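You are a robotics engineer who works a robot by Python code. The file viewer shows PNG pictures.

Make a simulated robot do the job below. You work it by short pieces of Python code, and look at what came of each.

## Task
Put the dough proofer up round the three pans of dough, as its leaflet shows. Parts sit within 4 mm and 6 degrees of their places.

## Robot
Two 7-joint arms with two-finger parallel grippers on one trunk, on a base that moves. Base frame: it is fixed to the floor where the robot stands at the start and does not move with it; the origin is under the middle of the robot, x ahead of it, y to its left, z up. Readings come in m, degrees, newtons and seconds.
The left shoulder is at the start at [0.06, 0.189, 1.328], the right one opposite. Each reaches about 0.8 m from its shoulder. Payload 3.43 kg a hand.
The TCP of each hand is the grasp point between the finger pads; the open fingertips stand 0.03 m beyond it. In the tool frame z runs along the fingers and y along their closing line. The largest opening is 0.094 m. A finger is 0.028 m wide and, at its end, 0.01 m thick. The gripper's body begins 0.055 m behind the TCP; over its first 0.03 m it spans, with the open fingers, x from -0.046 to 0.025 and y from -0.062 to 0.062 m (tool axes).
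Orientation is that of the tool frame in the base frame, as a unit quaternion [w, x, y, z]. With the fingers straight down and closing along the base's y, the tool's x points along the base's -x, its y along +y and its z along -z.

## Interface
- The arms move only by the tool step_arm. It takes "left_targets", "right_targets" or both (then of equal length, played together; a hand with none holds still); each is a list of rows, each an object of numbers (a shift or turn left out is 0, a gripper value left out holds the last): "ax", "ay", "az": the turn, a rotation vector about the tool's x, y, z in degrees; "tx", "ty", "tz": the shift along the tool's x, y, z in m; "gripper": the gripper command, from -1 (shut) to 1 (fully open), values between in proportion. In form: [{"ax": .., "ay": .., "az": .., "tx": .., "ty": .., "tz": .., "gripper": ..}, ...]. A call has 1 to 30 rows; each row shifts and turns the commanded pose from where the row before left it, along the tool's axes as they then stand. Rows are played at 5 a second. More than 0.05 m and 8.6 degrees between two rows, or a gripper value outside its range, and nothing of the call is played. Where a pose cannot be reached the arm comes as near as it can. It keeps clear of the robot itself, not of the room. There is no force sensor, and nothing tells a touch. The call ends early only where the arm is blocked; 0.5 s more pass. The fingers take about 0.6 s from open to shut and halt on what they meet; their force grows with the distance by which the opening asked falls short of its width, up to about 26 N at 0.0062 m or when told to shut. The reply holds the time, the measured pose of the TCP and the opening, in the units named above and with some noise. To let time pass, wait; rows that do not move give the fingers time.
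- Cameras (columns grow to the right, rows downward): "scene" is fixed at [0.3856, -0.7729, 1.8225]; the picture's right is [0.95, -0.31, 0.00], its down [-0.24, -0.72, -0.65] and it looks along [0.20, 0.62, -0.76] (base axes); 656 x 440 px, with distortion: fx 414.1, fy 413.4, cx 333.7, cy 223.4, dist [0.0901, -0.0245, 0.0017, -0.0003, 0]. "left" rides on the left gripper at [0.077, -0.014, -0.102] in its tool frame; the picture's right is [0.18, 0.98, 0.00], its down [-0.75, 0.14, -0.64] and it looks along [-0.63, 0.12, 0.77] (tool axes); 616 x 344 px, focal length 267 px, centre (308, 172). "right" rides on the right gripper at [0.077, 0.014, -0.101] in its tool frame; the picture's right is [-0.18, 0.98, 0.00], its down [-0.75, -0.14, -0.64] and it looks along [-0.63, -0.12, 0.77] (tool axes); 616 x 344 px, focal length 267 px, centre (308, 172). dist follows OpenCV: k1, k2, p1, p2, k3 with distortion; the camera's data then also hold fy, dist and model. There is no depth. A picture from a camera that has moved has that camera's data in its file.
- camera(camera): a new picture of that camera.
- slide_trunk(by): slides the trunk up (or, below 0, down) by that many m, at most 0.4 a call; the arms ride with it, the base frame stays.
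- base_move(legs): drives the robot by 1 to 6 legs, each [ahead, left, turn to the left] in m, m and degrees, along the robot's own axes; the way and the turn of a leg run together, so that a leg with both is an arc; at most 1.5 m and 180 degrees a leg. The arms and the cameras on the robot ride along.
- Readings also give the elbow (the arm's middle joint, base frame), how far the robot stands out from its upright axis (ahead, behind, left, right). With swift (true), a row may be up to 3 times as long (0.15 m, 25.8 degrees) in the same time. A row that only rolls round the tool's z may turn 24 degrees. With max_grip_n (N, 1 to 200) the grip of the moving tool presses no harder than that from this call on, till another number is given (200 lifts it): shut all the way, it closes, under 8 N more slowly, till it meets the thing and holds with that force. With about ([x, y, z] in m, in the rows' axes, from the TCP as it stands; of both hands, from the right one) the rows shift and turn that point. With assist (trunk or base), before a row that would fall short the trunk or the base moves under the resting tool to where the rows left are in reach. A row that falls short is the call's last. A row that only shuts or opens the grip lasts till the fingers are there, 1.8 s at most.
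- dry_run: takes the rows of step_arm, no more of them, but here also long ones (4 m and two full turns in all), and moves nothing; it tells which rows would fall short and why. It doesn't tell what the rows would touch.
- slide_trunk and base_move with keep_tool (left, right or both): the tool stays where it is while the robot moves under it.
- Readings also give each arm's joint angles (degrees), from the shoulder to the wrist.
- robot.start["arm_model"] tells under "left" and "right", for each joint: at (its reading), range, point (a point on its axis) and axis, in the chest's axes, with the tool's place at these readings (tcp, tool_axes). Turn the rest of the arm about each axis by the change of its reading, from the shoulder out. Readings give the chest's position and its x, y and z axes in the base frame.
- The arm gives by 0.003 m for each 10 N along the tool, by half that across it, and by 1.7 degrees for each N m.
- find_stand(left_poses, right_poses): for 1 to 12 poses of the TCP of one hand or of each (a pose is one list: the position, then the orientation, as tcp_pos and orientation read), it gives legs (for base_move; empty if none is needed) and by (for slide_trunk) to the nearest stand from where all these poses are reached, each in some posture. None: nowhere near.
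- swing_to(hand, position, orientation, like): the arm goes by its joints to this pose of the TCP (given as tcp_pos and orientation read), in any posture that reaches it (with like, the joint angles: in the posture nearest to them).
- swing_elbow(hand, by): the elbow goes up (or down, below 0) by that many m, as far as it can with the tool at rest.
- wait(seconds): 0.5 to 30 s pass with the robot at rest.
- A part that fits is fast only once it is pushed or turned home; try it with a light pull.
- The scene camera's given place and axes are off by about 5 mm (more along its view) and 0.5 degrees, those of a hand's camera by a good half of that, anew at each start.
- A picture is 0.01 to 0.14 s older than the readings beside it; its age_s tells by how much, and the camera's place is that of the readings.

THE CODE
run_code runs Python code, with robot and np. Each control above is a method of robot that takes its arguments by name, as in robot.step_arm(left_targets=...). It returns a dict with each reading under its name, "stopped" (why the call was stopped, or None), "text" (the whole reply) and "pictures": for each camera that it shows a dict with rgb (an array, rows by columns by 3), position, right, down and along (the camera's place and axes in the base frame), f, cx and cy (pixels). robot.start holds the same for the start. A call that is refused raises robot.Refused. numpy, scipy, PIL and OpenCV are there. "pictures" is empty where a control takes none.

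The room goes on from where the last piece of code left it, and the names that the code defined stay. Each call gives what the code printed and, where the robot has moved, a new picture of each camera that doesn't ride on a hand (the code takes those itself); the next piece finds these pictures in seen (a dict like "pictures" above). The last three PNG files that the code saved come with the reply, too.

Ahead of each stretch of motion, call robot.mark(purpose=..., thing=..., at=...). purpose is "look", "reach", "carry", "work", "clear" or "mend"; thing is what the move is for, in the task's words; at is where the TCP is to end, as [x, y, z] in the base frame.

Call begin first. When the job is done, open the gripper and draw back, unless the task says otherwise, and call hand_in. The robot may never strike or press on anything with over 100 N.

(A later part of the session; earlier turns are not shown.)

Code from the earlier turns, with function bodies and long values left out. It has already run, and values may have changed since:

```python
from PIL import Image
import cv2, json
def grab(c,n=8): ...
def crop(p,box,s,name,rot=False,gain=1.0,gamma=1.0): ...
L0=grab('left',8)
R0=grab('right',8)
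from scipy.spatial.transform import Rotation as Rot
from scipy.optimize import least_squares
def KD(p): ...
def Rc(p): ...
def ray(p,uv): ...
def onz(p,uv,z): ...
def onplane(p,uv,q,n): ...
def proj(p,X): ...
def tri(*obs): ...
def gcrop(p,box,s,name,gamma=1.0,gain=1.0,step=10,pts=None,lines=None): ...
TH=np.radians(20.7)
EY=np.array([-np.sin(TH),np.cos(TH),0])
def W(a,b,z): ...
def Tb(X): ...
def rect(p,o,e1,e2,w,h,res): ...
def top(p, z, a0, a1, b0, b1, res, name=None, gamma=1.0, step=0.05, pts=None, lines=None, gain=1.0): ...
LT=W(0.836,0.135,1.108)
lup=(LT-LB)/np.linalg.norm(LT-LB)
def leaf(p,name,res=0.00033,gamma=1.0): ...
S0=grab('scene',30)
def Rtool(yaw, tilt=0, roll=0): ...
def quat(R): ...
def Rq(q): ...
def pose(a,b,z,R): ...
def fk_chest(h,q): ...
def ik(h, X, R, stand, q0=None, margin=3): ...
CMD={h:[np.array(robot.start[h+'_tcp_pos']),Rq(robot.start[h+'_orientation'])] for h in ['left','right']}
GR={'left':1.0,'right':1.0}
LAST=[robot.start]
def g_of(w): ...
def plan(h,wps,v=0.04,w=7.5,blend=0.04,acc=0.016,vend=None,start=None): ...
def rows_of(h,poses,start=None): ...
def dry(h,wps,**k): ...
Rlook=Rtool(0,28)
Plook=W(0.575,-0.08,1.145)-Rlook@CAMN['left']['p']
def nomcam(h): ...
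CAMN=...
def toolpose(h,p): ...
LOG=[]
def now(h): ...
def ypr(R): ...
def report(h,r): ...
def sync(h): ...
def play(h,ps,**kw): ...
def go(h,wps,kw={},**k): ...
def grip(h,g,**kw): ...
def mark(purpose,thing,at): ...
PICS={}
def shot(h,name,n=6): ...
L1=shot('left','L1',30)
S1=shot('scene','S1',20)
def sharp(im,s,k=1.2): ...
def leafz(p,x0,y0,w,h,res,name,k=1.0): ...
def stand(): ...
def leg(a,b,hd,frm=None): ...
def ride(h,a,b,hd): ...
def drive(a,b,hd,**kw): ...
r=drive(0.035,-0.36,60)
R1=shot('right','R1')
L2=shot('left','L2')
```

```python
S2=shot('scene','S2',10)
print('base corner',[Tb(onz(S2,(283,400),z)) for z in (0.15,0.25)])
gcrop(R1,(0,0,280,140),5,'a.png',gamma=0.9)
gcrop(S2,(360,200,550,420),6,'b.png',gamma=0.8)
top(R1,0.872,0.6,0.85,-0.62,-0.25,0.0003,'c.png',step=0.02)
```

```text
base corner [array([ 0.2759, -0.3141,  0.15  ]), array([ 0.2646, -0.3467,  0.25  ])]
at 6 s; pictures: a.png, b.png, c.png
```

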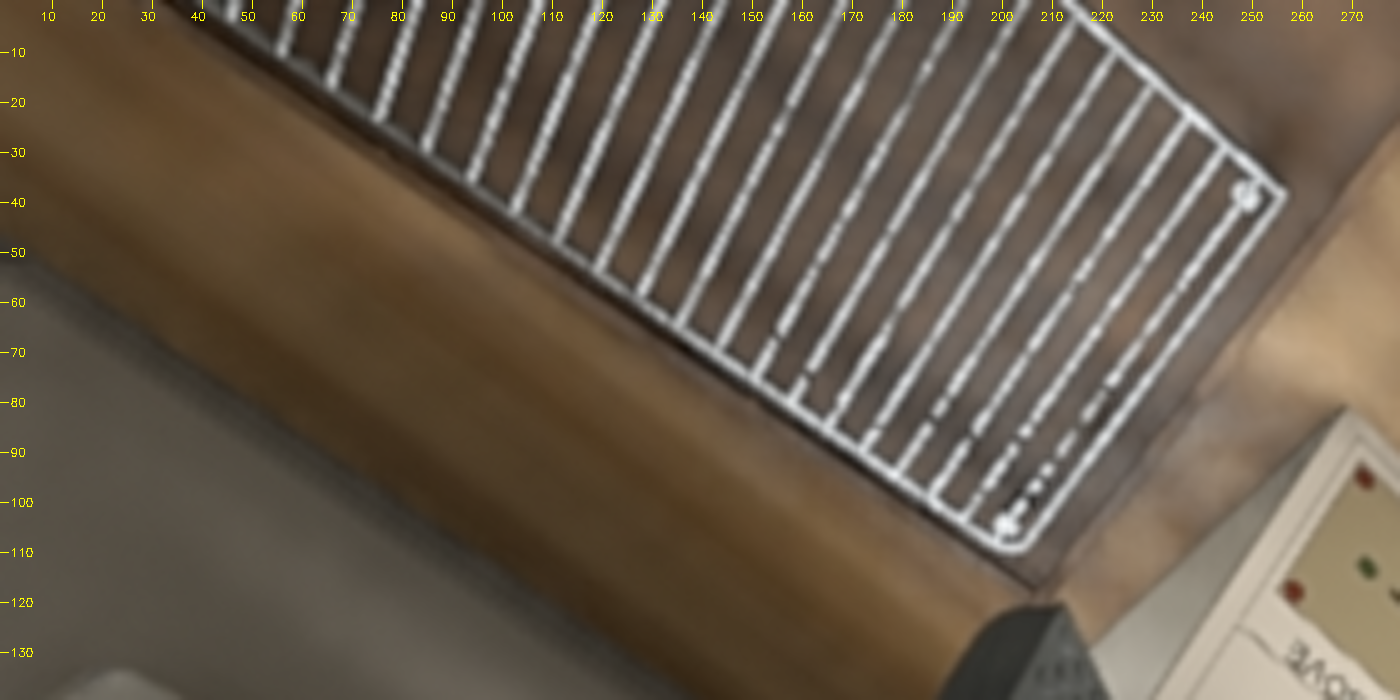

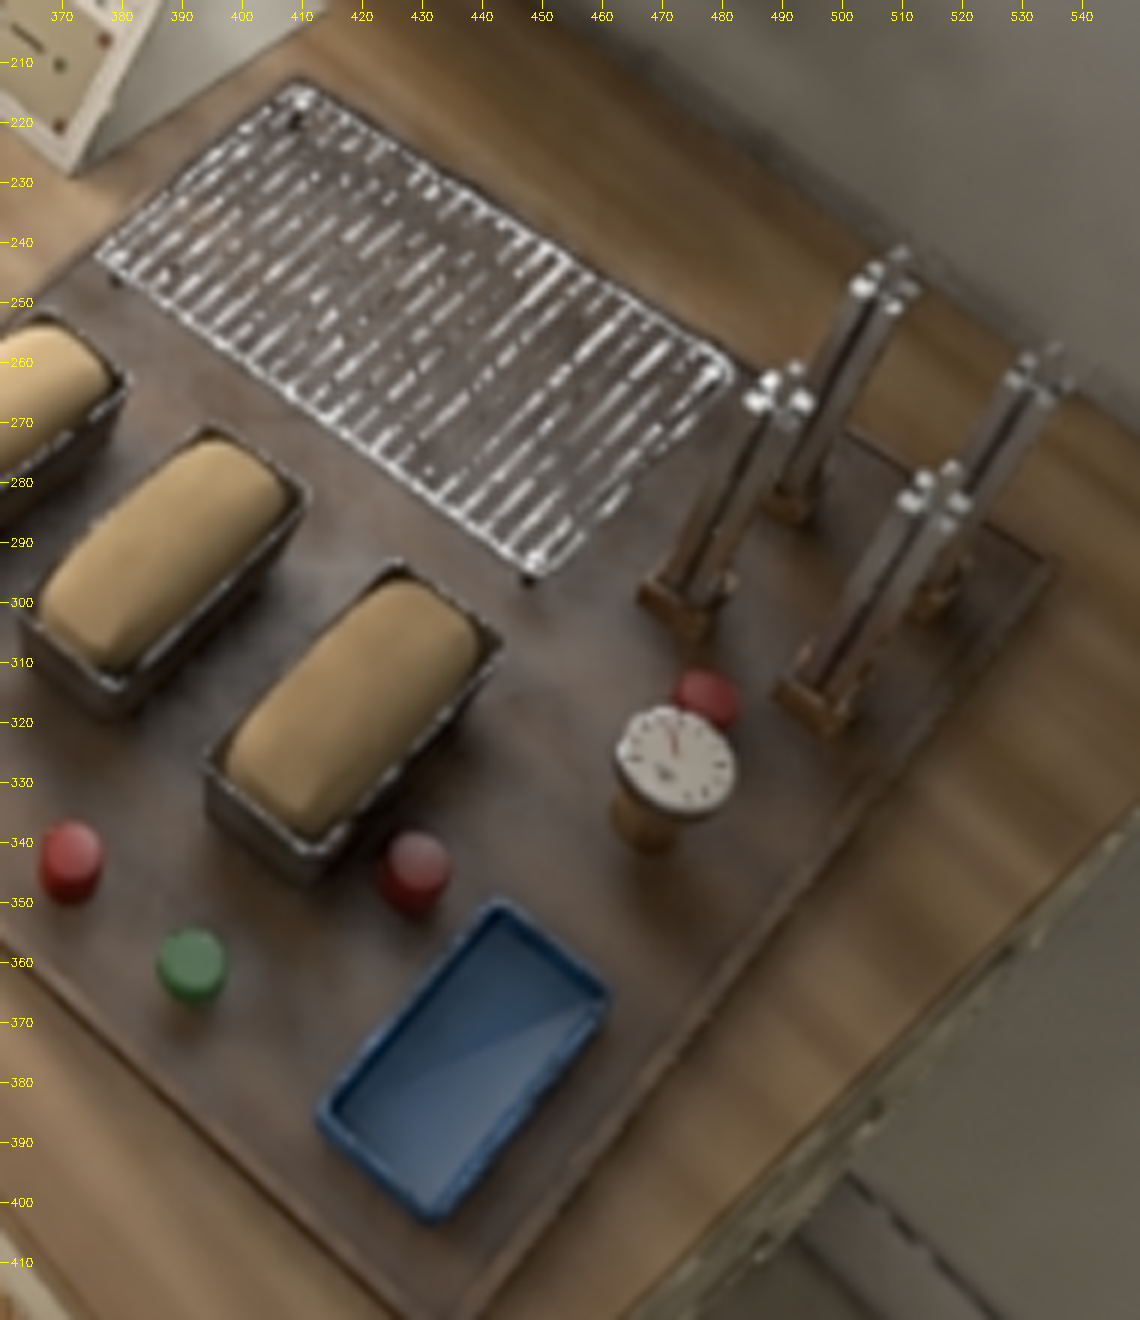

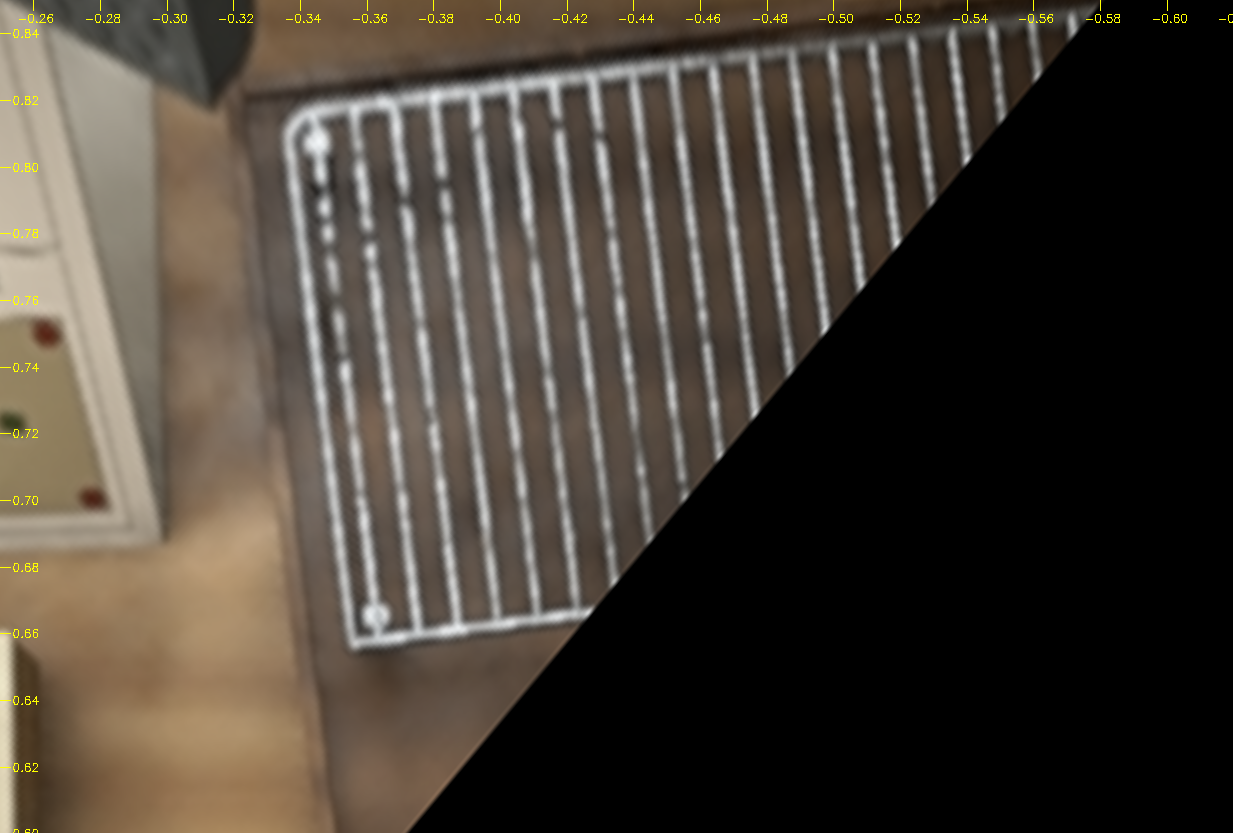

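```python
def toolview(p,x,y0,y1,z0,z1,res,name,gamma=0.6):
    o=p['tp']+p['tR']@np.array([x,y1,z0])
    im=rect(p,o,-p['tR'][:,1],p['tR'][:,2],y1-y0,z1-z0,res)
    im=np.ascontiguousarray((255*(np.clip(im,0,255)/255)**gamma).astype(np.uint8))
    for y in np.arange(np.ceil(y0/.01),np.floor(y1/.01)+1)*.01:
        X=int((y1-y)/res);cv2.line(im,(X,0),(X,im.shape[0]),(255,255,0),1);cv2.putText(im,f'{y*1000:.0f}',(X+2,12),0,0.4,(255,255,0),1)
    for z in np.arange(np.ceil(z0/.01),np.floor(z1/.01)+1)*.01:
        Y=int((z-z0)/res);cv2.line(im,(0,Y),(im.shape[1],Y),(255,255,0),1);cv2.putText(im,f'{z*1000:.0f}',(2,Y-2),0,0.4,(255,255,0),1)
    Image.fromarray(im).save(name)
L2=shot('left','L2',20)
toolview(L2,0.014,-0.045,0.045,-0.05,0.05,0.0001,'a.png')
toolview(R0,0.014,-0.08,0.08,-0.05,0.05,0.0001,'b.png')
gcrop(L2,(220,90,400,250),7,'c.png',gamma=0.6)
```

```text
at 6 s; pictures: a.png, b.png, c.png
```

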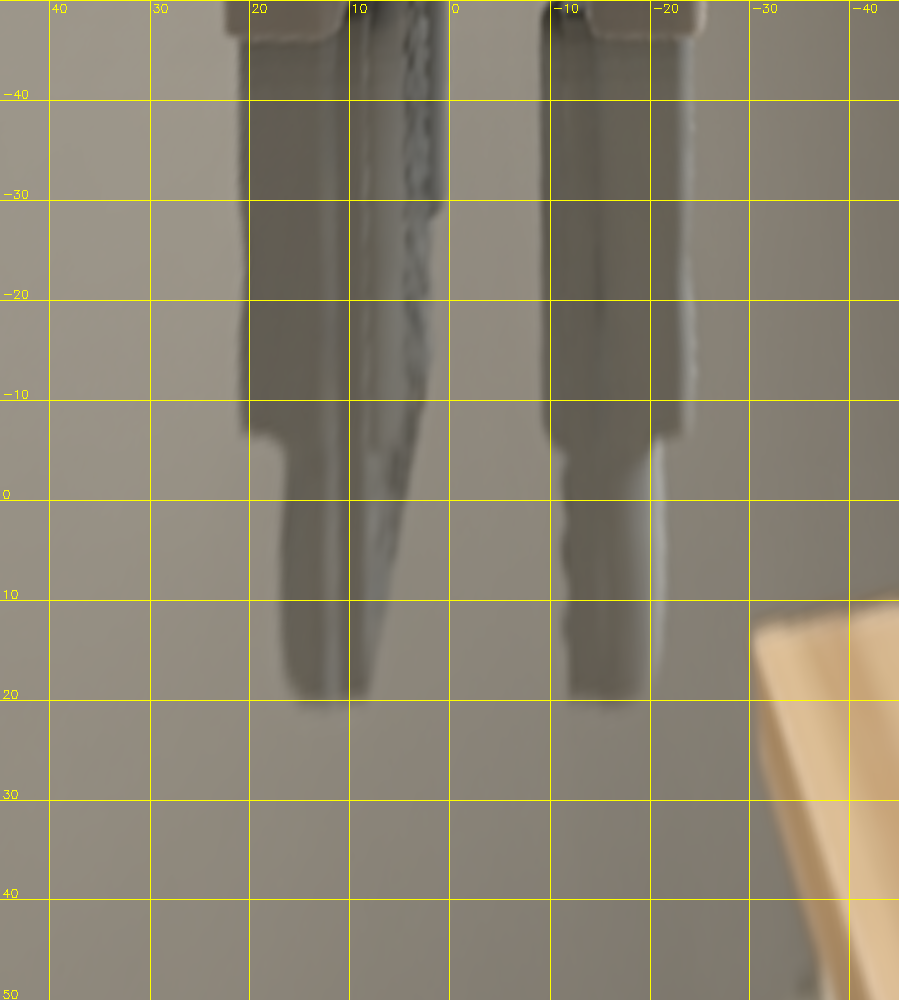

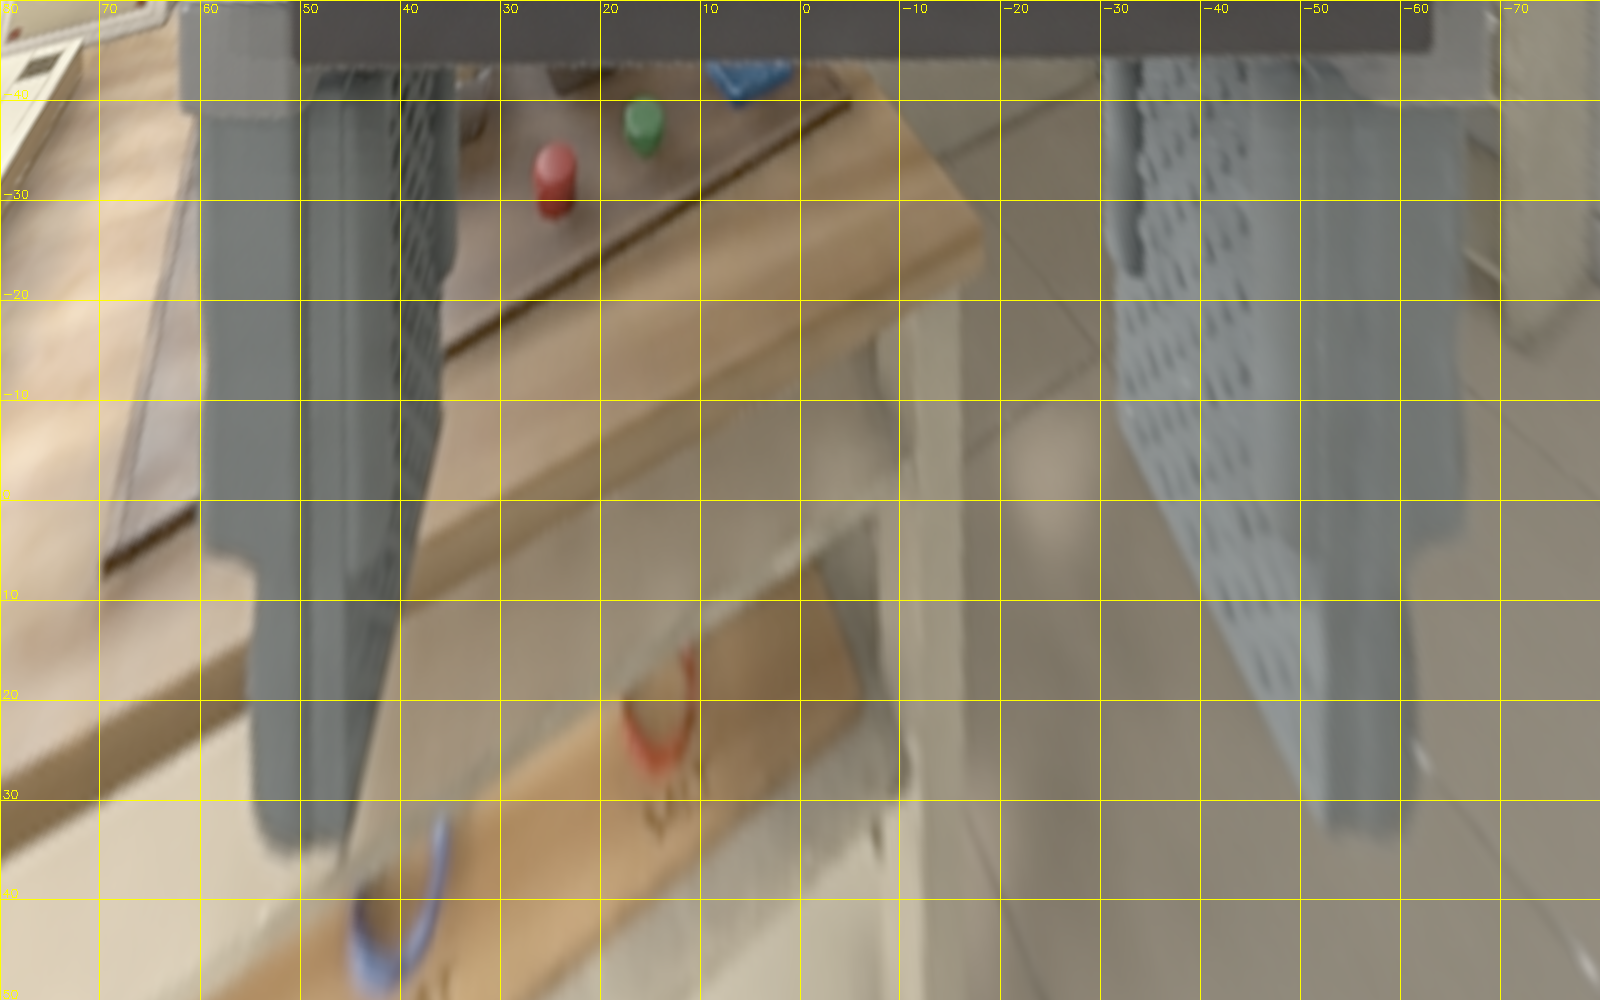

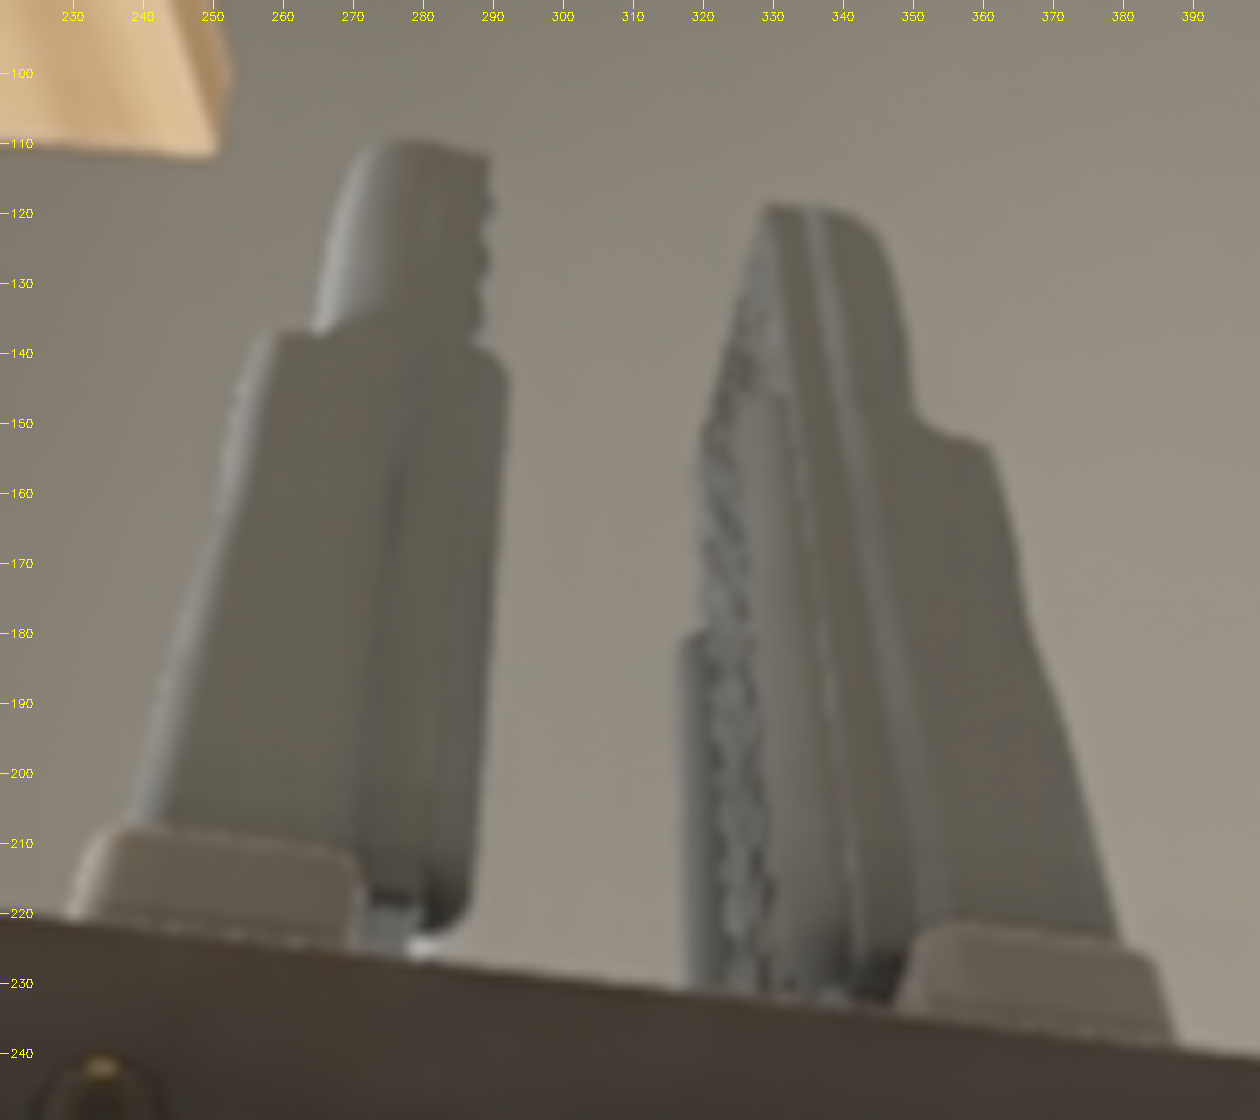

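```python
gcrop(R1,(280,0,520,210),6,'a.png',gamma=1.2)
gcrop(L0,(80,0,440,160),4,'b.png',gamma=1.2)
top(R1,0.873,0.40,0.68,-0.28,0.10,0.0003,'c.png',step=0.02,gamma=1.2)
```

```text
at 6 s; pictures: a.png, b.png, c.png
```

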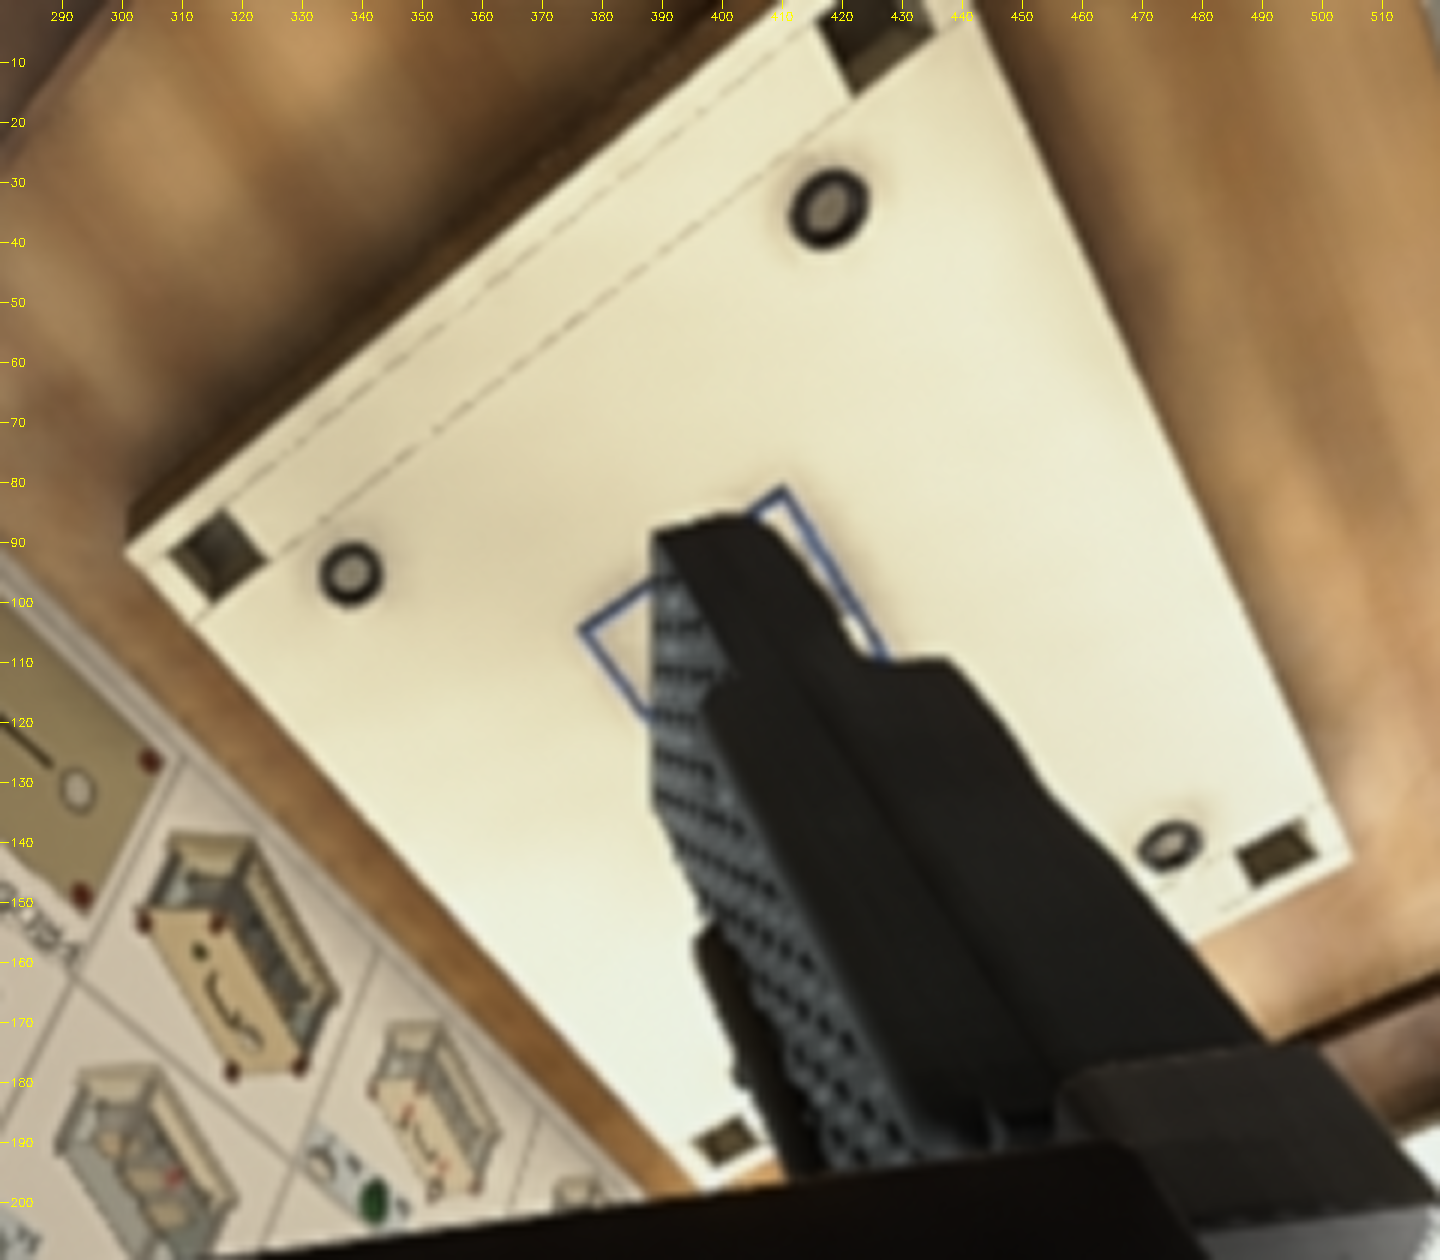

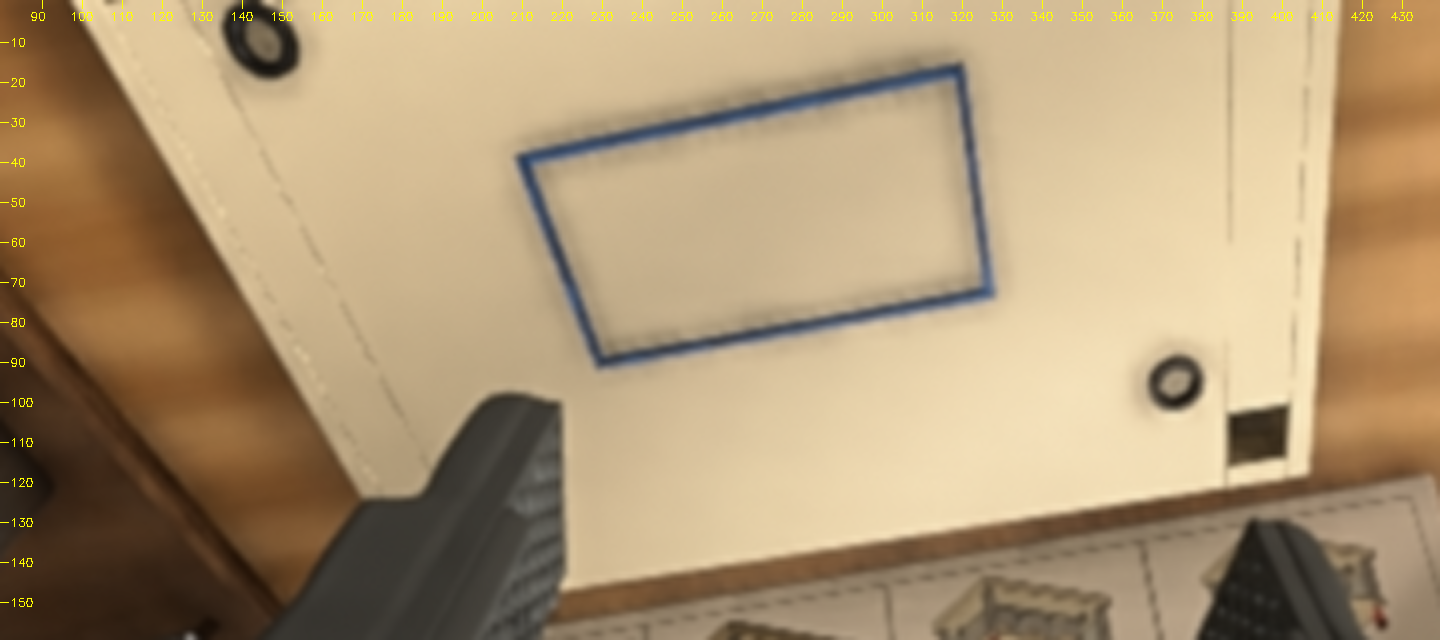

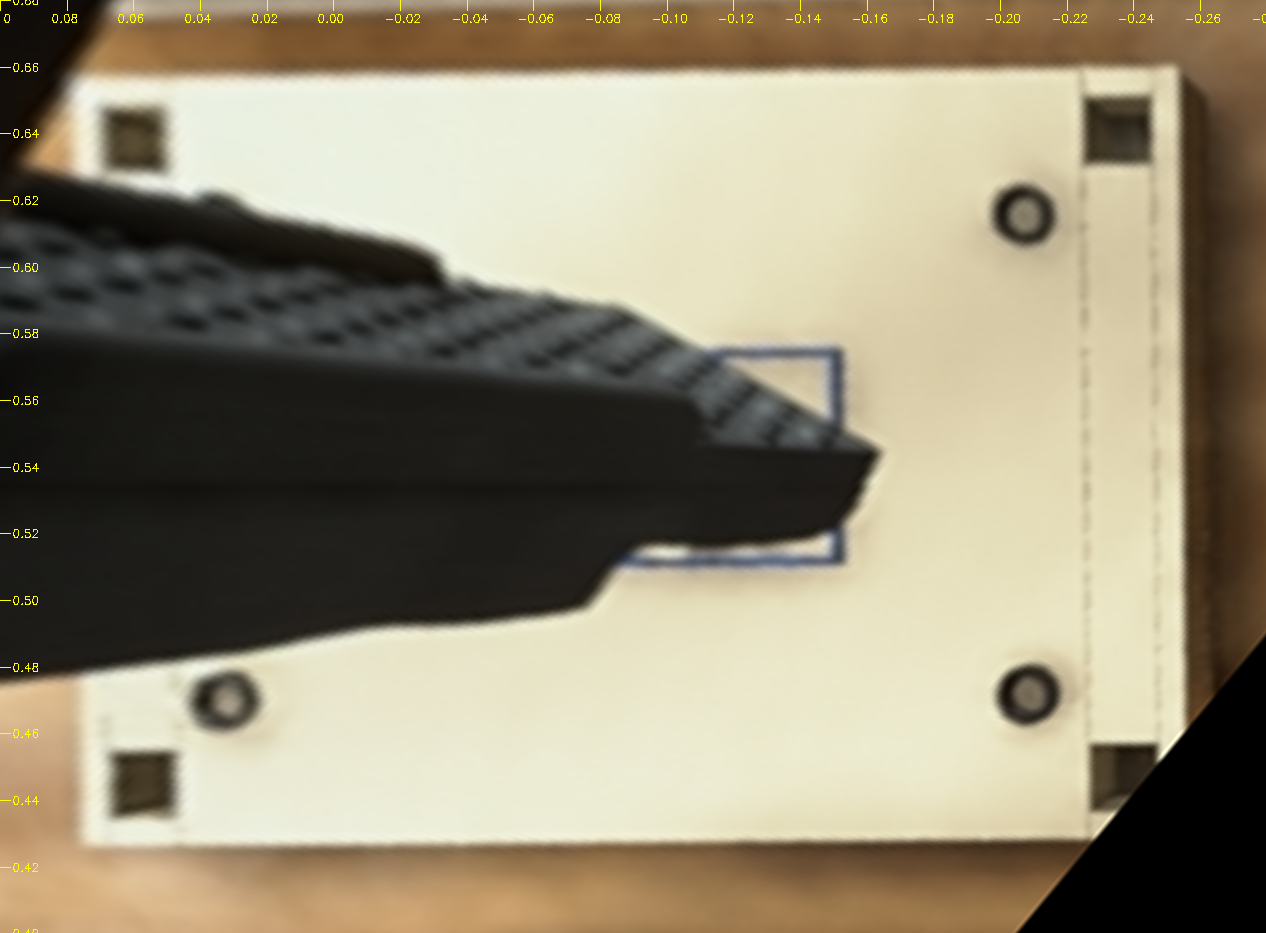

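```python
def multi(items,name,s=10,cols=2,gamma=0.7,step=5,gain=1.0):
    ims=[]
    for it in items:
        p,box=it[:2];kw=it[2] if len(it)>2 else {}
        gcrop(p,box,s,'/tmp/_t.png',**{**dict(gamma=gamma,step=step,gain=gain),**kw});ims.append(Image.open('/tmp/_t.png').copy())
    w=max(i.width for i in ims);h=max(i.height for i in ims);rows=(len(ims)+cols-1)//cols
    o=Image.new('RGB',(w*cols+4*cols,h*rows+4*rows))
    for k,i in enumerate(ims): o.paste(i,((k%cols)*(w+4),(k//cols)*(h+4)))
    o.save(name)
multi([(R0,(180,110,245,175)),(R0,(375,78,440,143)),(R1,(180,110,245,175)),(R1,(375,78,440,143))],'a.png',s=10)
multi([(L0,(180,90,245,155)),(L0,(365,120,430,185))],'b.png',s=10)
```

```text
at 6 s; pictures: a.png, _t.png, b.png
```

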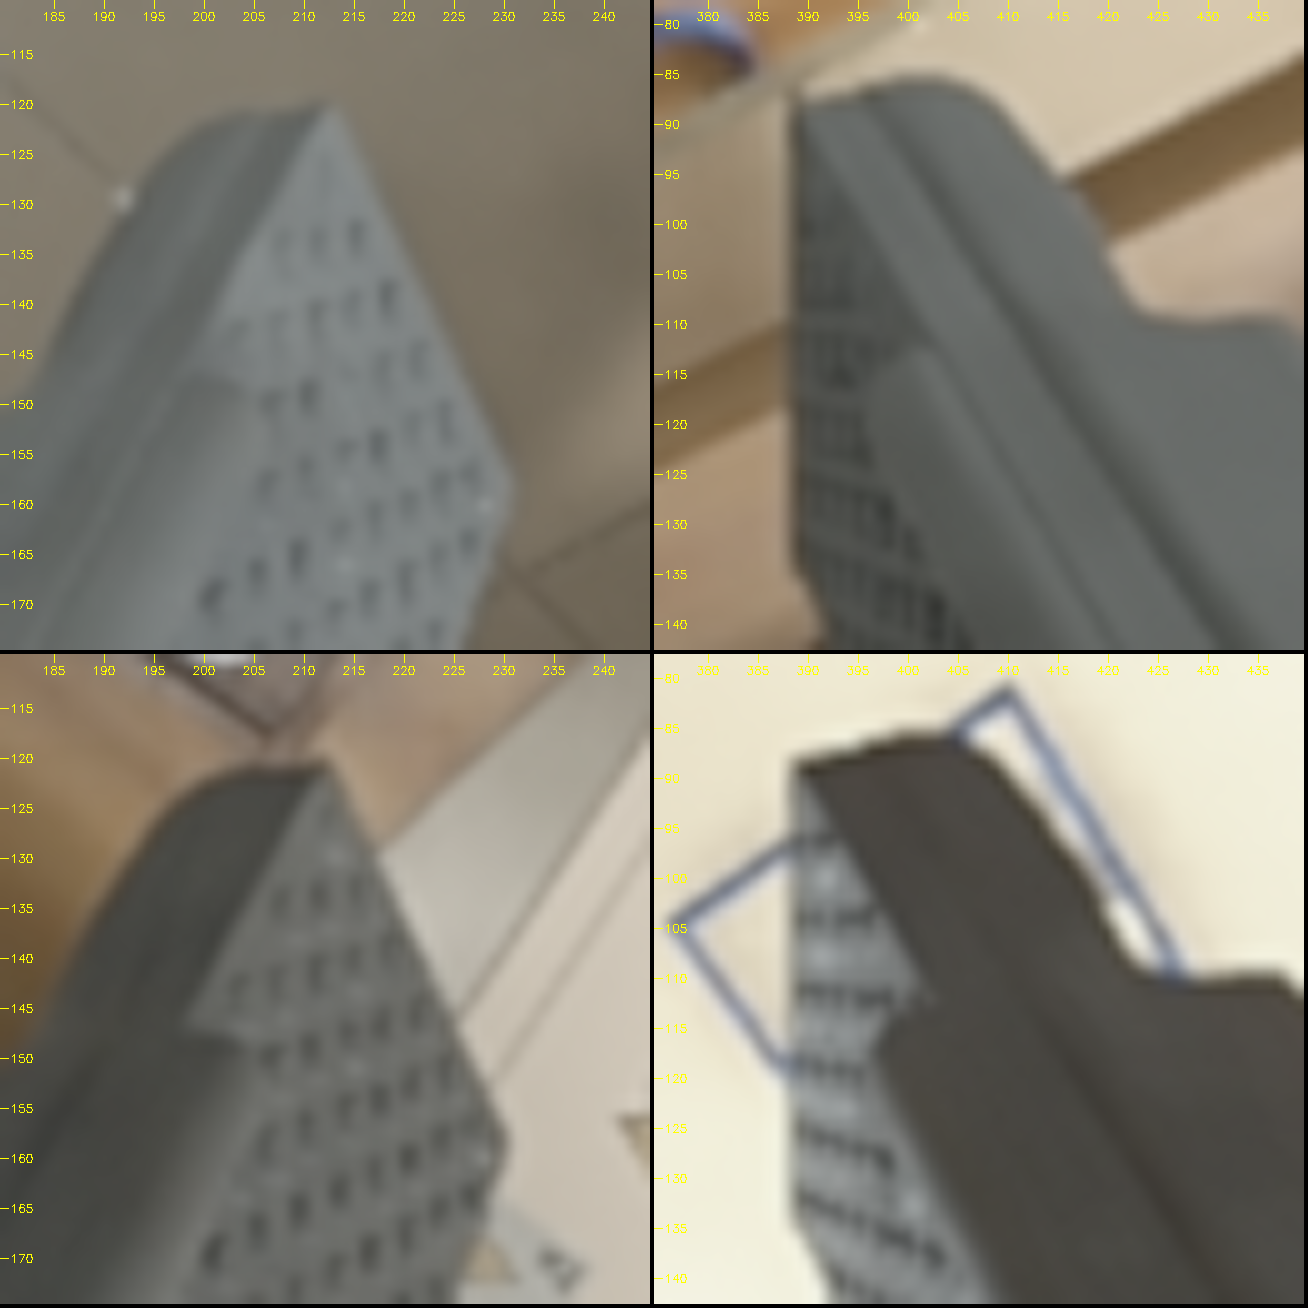

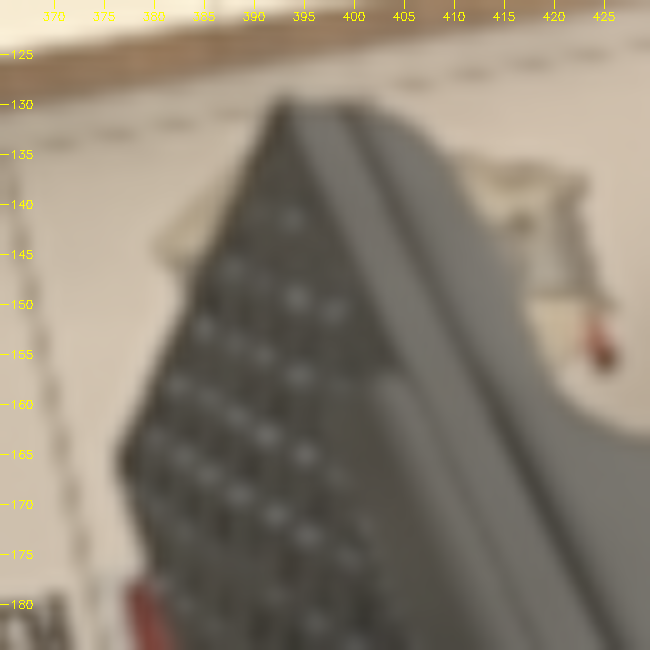

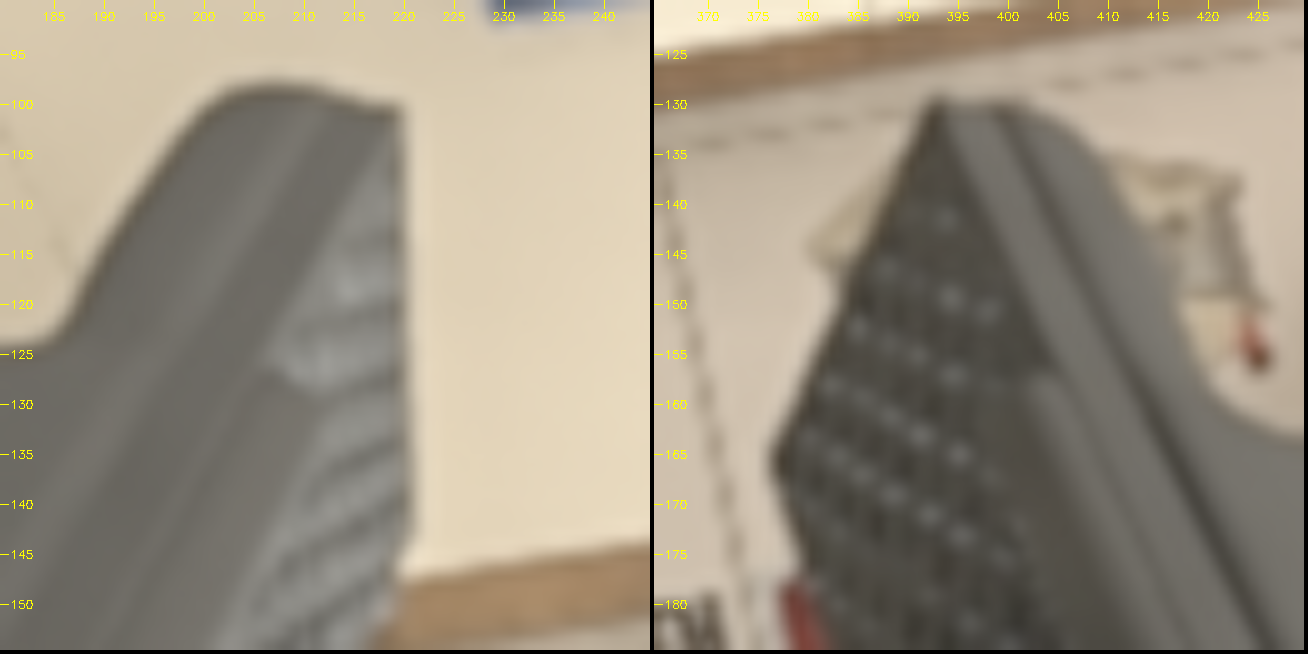

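```python
def gimg(p,box,s,gamma=1.0,gain=1.0,step=10,pts=None,lines=None,rot=False):
    a=p['rgb'];x0,y0,x1,y1=[int(v) for v in box]
    a=np.asarray(a,np.float32);pad=200;a=cv2.copyMakeBorder(a,pad,pad,pad,pad,cv2.BORDER_CONSTANT)[y0+pad:y1+pad,x0+pad:x1+pad]
    a=cv2.resize(a,None,fx=s,fy=s,interpolation=cv2.INTER_CUBIC)
    a=np.clip(a*gain,0,255);a=(255*(a/255)**gamma).astype(np.uint8)
    if rot: a=a[::-1,::-1]
    a=np.ascontiguousarray(a);H,Wd=a.shape[:2]
    def T(u,v,k=1):
        x,y=(u-x0+.5)*s-.5,(v-y0+.5)*s-.5
        if rot: x,y=Wd-1-x,H-1-y
        return (int(round(np.clip(x,-9000,9000)*k)),int(round(np.clip(y,-9000,9000)*k)))
    if step:
        for u in range((x0//step+1)*step,x1,step):
            x=T(u,0)[0];cv2.line(a,(x,0),(x,8),(255,255,0),1);cv2.putText(a,str(u),(x-12,20),0,0.38,(255,255,0),1)
        for v in range((y0//step+1)*step,y1,step):
            y=T(0,v)[1];cv2.line(a,(0,y),(8,y),(255,255,0),1);cv2.putText(a,str(v),(10,y+4),0,0.38,(255,255,0),1)
    if pts is not None:
        for u,v in proj(p,pts): cv2.drawMarker(a,T(u,v),(255,0,255),cv2.MARKER_CROSS,9,1)
    if lines is not None:
        for L in lines:
            q=proj(p,L)
            for i in range(len(q)-1): cv2.line(a,T(*q[i],16),T(*q[i+1],16),(0,255,255),1,cv2.LINE_AA,4)
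    return a
def gcrop(p,box,s,name,**k): Image.fromarray(gimg(p,box,s,**k)).save(name)
def tile(ims,name,cols=2):
    w=max(i.shape[1] for i in ims);h=max(i.shape[0] for i in ims);rows=(len(ims)+cols-1)//cols
    o=Image.new('RGB',((w+4)*cols,(h+4)*rows))
    for k,i in enumerate(ims): o.paste(Image.fromarray(i),((k%cols)*(w+4),(k//cols)*(h+4)))
    o.save(name)
def around(p,X,hw,s,hh=None,**k):
    u,v=proj(p,X)[0];hh=hh or hw;return gimg(p,(u-hw,v-hh,int(u-hw)+2*hw,int(v-hh)+2*hh),s,**k)
S_nom=dict(position=np.array(S0['position']),R=Rc(S0))
PAR=dict(left=np.zeros(6),right=np.zeros(6),scene=np.zeros(6),plate=np.array([0.543,-0.091,0.874,0.0]),dims=np.array([0.071,0.119,0.096,0.146,0.031,0.063,0.002,0.001]),fing=np.array([0.012,0.03,0.0]))
def campose(p,par):
    h=p['cam'];c=par[h];dR=Rot.from_rotvec(c[3:]).as_matrix()
    if h=='scene': return S_nom['position']+c[:3],S_nom['R']@dR.T
    return p['tp']+p['tR']@(CAMN[h]['p']+c[:3]),CAMN[h]['R']@dR.T@p['tR'].T
def applycal(p):
    o,R=campose(p,PAR);p['position']=o;p['right'],p['down'],p['along']=R
def PL(x,y,z=0,par=None):
    a,b,zz,yw=(par or PAR)['plate'];c,s=np.cos(yw),np.sin(yw);return W(a+c*x-s*y,b+s*x+c*y,zz+z)
SG={'FL':(-1,1),'FR':(-1,-1),'BL':(1,1),'BR':(1,-1)}
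def lm(name,par=None):
    par=par or PAR
    if name in par: return W(*par[name])
    k,c=name.split('_');d=par['dims'];sx,sy=SG[c]
    if k=='ring': return PL(sx*d[0],sy*d[1],d[6],par)
    if k=='sock': return PL(sx*d[2],sy*d[3],0,par)
    if k=='blue': return PL(sx*d[4],sy*d[5],d[7],par)
def findmark(p,name,srch=0.008,res=0.0002):
    X=lm(name);k,c=name.split('_');hw={'ring':0.0125,'sock':0.0145,'blue':0.012}[k]
    n=int(hw/res);g=np.arange(-n,n+1)*res;xx,yy=np.meshgrid(g,g)
    if k=='ring': r=np.hypot(xx,yy);T=1-1.0*((r<0.0092)&(r>0.005))-0.4*(r<=0.005)
    if k=='sock': T=1-1.0*((abs(xx)<0.0103)&(abs(yy)<0.0103))
    if k=='blue':
        sx,sy=SG[c];T=1-1.0*(((abs(xx)<0.0013)&(yy*sy<0.0013))|((abs(yy)<0.0013)&(xx*sx<0.0013)))
    T=cv2.GaussianBlur(T.astype(np.float32),(0,0),0.001/res)
    m=int(srch/res);N=2*(n+m)+1;yw=PAR['plate'][3];e1=W(np.cos(yw),np.sin(yw),0);e2=W(-np.sin(yw),np.cos(yw),0)
    im=rect(p,X-(n+m)*res*(e1+e2),e1,e2,(N+.5)*res,(N+.5)*res,res)[...,0]
    if k=='sock': im=np.maximum(im,np.percentile(im,70)*0.4)
    C=cv2.matchTemplate(im.astype(np.float32),T,cv2.TM_CCOEFF_NORMED);j,i=np.unravel_index(C.argmax(),C.shape)
    di=dj=0
    if 0<i<2*m and 0<j<2*m:
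        di=.5*(C[j,i-1]-C[j,i+1])/(C[j,i-1]-2*C[j,i]+C[j,i+1]);dj=.5*(C[j-1,i]-C[j+1,i])/(C[j-1,i]-2*C[j,i]+C[j+1,i])
    off=np.array([i+di-m,j+dj-m])*res
    return proj(p,X+off[0]*e1+off[1]*e2)[0],float(C.max()),off
OBS={}
def scan(nm,thr=0.85,srch=0.008,kinds=('ring','sock','blue'),store=True,skip=()):
    p=PICS[nm];H,Wd=p['rgb'].shape[:2];out=[]
    for k in kinds:
        for c in SG:
            name=k+'_'+c
            if name in skip: continue
            X=lm(name)
            if (X-p['position'])@p['along']<0.03: continue
            u,v=proj(p,X)[0]
            if not(6<u<Wd-6 and 6<v<H-6): continue
            uv,sc,off=findmark(p,name,srch)
            if sc>thr:
                out.append(f'{name} {sc:.2f} {(off*1000).round(1)}')
                if store: OBS[(nm,name)]=(uv,0.3 if k!='blue' else 0.5)
    print(nm,'; '.join(out))
FOBS=[('right',1,-1,0.094,(212.8,119.6)),('right',-1,-1,0.094,(231,158)),('right',1,1,0.094,(388.1,87.9)),('right',-1,1,0.094,(388.2,134)),
('left',1,-1,0.094,(220,100)),('left',-1,-1,0.094,(221.3,143)),('left',1,1,0.094,(392.6,129)),('left',-1,1,0.094,(376,165.5)),('left',1,-1,0.0198,(289.5,111.7)),('left',1,1,0.0198,(328.7,118.6))]
def pj(K,D,o,R,X):
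    Y=R@(X-o);x,y=Y[0]/Y[2],Y[1]/Y[2];r2=x*x+y*y;k=1+D[0]*r2+D[1]*r2*r2
    return np.array([K[0,0]*(x*k+2*D[2]*x*y+D[3]*(r2+2*x*x))+K[0,2],K[1,1]*(y*k+D[2]*(r2+2*y*y)+2*D[3]*x*y)+K[1,2]])
def BA(show=1.5):
    keys=list(PAR);sz=[len(PAR[k]) for k in keys];x0=np.concatenate([PAR[k] for k in keys])
    un=lambda x:dict(zip(keys,np.split(x,np.cumsum(sz)[:-1])))
    used=sorted({n for n,_ in OBS});kd={n:KD(PICS[n]) for n in used};Kh,Dh=KD(R0)
    def f(x):
        par=un(x);cp={n:campose(PICS[n],par) for n in used};r=[]
        for (n,name),(uv,sg) in OBS.items(): r.append((pj(*kd[n],*cp[n],lm(name,par))-uv)/sg)
        hw,zt,dl=par['fing']
        cf={h:campose(dict(cam=h,tp=np.zeros(3),tR=np.eye(3)),par) for h in ('left','right')}
        for h,sx,sy,w,uv in FOBS: r.append((pj(Kh,Dh,*cf[h],np.array([sx*hw,sy*(w/2+dl),zt]))-uv)/0.7)
        for h in ('left','right'): r.append(par[h]/np.r_[[0.003]*3,[0.007]*3])
        r.append(par['scene']/np.r_[[0.007]*3,[0.01]*3])
        r.append([(zt-0.03)/0.0007,dl/0.001,(par['dims'][6]-0.002)/0.001,(par['dims'][7]-0.001)/0.001])
        return np.concatenate(r)
    s=least_squares(f,x0,x_scale=0.001,loss='soft_l1',f_scale=1.5);PAR.update(un(s.x))
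    sd=un(np.sqrt(np.diag(np.linalg.pinv(s.jac.T@s.jac))))
    for k in ('left','right','scene'): print(k,(PAR[k][:3]*1000).round(1),np.degrees(PAR[k][3:]).round(2),'sd',(sd[k][:3]*1000).round(1),np.degrees(sd[k][3:]).round(2))
    print('plate',PAR['plate'][:3],np.degrees(PAR['plate'][3]).round(2),'sd',(sd['plate'][:3]*1000).round(2),'dims',PAR['dims'],'fing',PAR['fing'])
    rr=s.fun[:2*len(OBS)].reshape(-1,2)
    print('rms',np.sqrt((rr**2).mean()).round(2),[(k,(r*v[1]).round(1)) for (k,v),r in zip(OBS.items(),rr) if np.hypot(*r)>2*show],'fing res',(s.fun[2*len(OBS):2*len(OBS)+2*len(FOBS)]*0.7).round(1))
    for p in PICS.values(): applycal(p)
def shot(h,name,n=6):
    p=grab(h,n);p['cam']=h
    if h!='scene': p['tp'],p['tR']=toolpose(h,p)
    applycal(p);PICS[name]=p;return p
PICS['L2']=L2
for n in ['S1','L0','R0','R1']: scan(n,srch=0.012,thr=0.8)
BA()
```

```text
S1 ring_FL 0.88 [0.3 4.4]; ring_FR 0.92 [-0.5  4.2]; ring_BL 0.90 [-1.3  3.2]; ring_BR 0.91 [-2.   3.1]; sock_FL 0.97 [-0.1  5. ]; sock_FR 0.99 [-1.1  4.1]; sock_BL 0.97 [-1.2  2.7]; sock_BR 0.97 [-2.   2.6]; blue_FL 0.84 [0.5 4.2]; blue_FR 0.85 [-0.3  4.3]; blue_BR 0.84 [-1.2  3.8]
L0 ring_BL 0.98 [ 2.9 -1.6]; sock_BL 1.00 [ 3.1 -0.8]; blue_FL 0.94 [ 2.3 -2.6]; blue_FR 0.95 [ 2.8 -5. ]; blue_BL 0.91 [ 2.7 -2.5]; blue_BR 0.93 [ 3.  -4.9]
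R0 ring_FR 0.91 [-1.4  2.3]; ring_BR 0.90 [-2.2  3.2]; sock_FR 0.98 [-1.7  1.6]; sock_BR 0.97 [-2.2  3.1]
R1 ring_FL 0.94 [-1.9  1.5]; ring_FR 0.98 [0.1 0.1]; ring_BR 0.98 [0.9 1.6]; sock_FL 0.98 [-1.8  1.1]; sock_BL 0.90 [-0.4  3.7]; sock_BR 0.99 [1.8 1.5]; blue_BR 0.94 [-0.1  1.9]
left [ 5.1 -0.2  0.1] [-0.34 -0.08 -0.05] sd [1.  0.7 1. ] [0.21 0.21 0.17]
right [-1.7  2.6 -1. ] [-0.36  0.    0.2 ] sd [0.7 0.4 1.1] [0.11 0.13 0.1 ]
scene [-0.9  0.8  0.4] [ 0.05 -0.37  0.36] sd [5.  3.5 5. ] [0.2  0.24 0.17]
plate [ 0.5397 -0.0898  0.8822] 0.23 sd [0.46 0.71 1.65] dims [0.0702 0.1181 0.0952 0.1451 0.0304 0.0625 0.0022 0.0013] fing [0.0136 0.03   0.0008]
rms 0.24 [] fing res [-0.   0.2 -0.   0.5  0.1  0.1 -0.1 -1.  -0.1  0.  -0.3 -0.1 -0.2 -0.1 -0.2  0.4  0.7  0.1  0.  -0.4]
at 6 s; pictures: none, as the robot has not moved
```

```python
S2=PICS['S2']
def T3(*o):
    X,e=tri(*o);return Tb(X),e
print('mat FL',T3((S1,(301.7,301.7)),(R0,(460.5,104))))
print('plate bottom FR',T3((S1,(293,263)),(R0,(535,95))))
print('mat BL',T3((S1,(409.5,212)),(R1,(207.5,117.5))))
print('rack leg BL top',T3((S1,(410,216.2)),(R1,(201,104.6))),'FL',T3((S1,(379,242.6)),(R1,(249,38.4))))
print('green',T3((S1,(392,360)),(R0,(347.1,191.5))),'red',T3((S1,(371.6,341.5)),(R0,(371.8,178.6))))
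top(S2,0.875,0.38,0.74,-0.82,-0.54,0.0003,'a.png',step=0.02,gamma=0.8)
gcrop(R0,(280,150,420,220),10,'b.png',gamma=0.8)
```

```text
mat FL (array([ 0.3758, -0.3674,  0.8535]), [0.4, 0.4])
plate bottom FR (array([ 0.4297, -0.2494,  0.8512]), [1.0, 1.0])
mat BL (array([ 0.8265, -0.3177,  0.8581]), [1.8, 1.8])
rack leg BL top (array([ 0.8001, -0.3426,  0.879 ]), [1.0, 1.0]) FL (array([ 0.6594, -0.359 ,  0.8763]), [0.6, 0.6])
green (array([ 0.4478, -0.6327,  0.8714]), [0.1, 0.1]) red (array([ 0.4396, -0.5704,  0.8734]), [0.1, 0.1])
at 6 s; pictures: a.png, b.png
```

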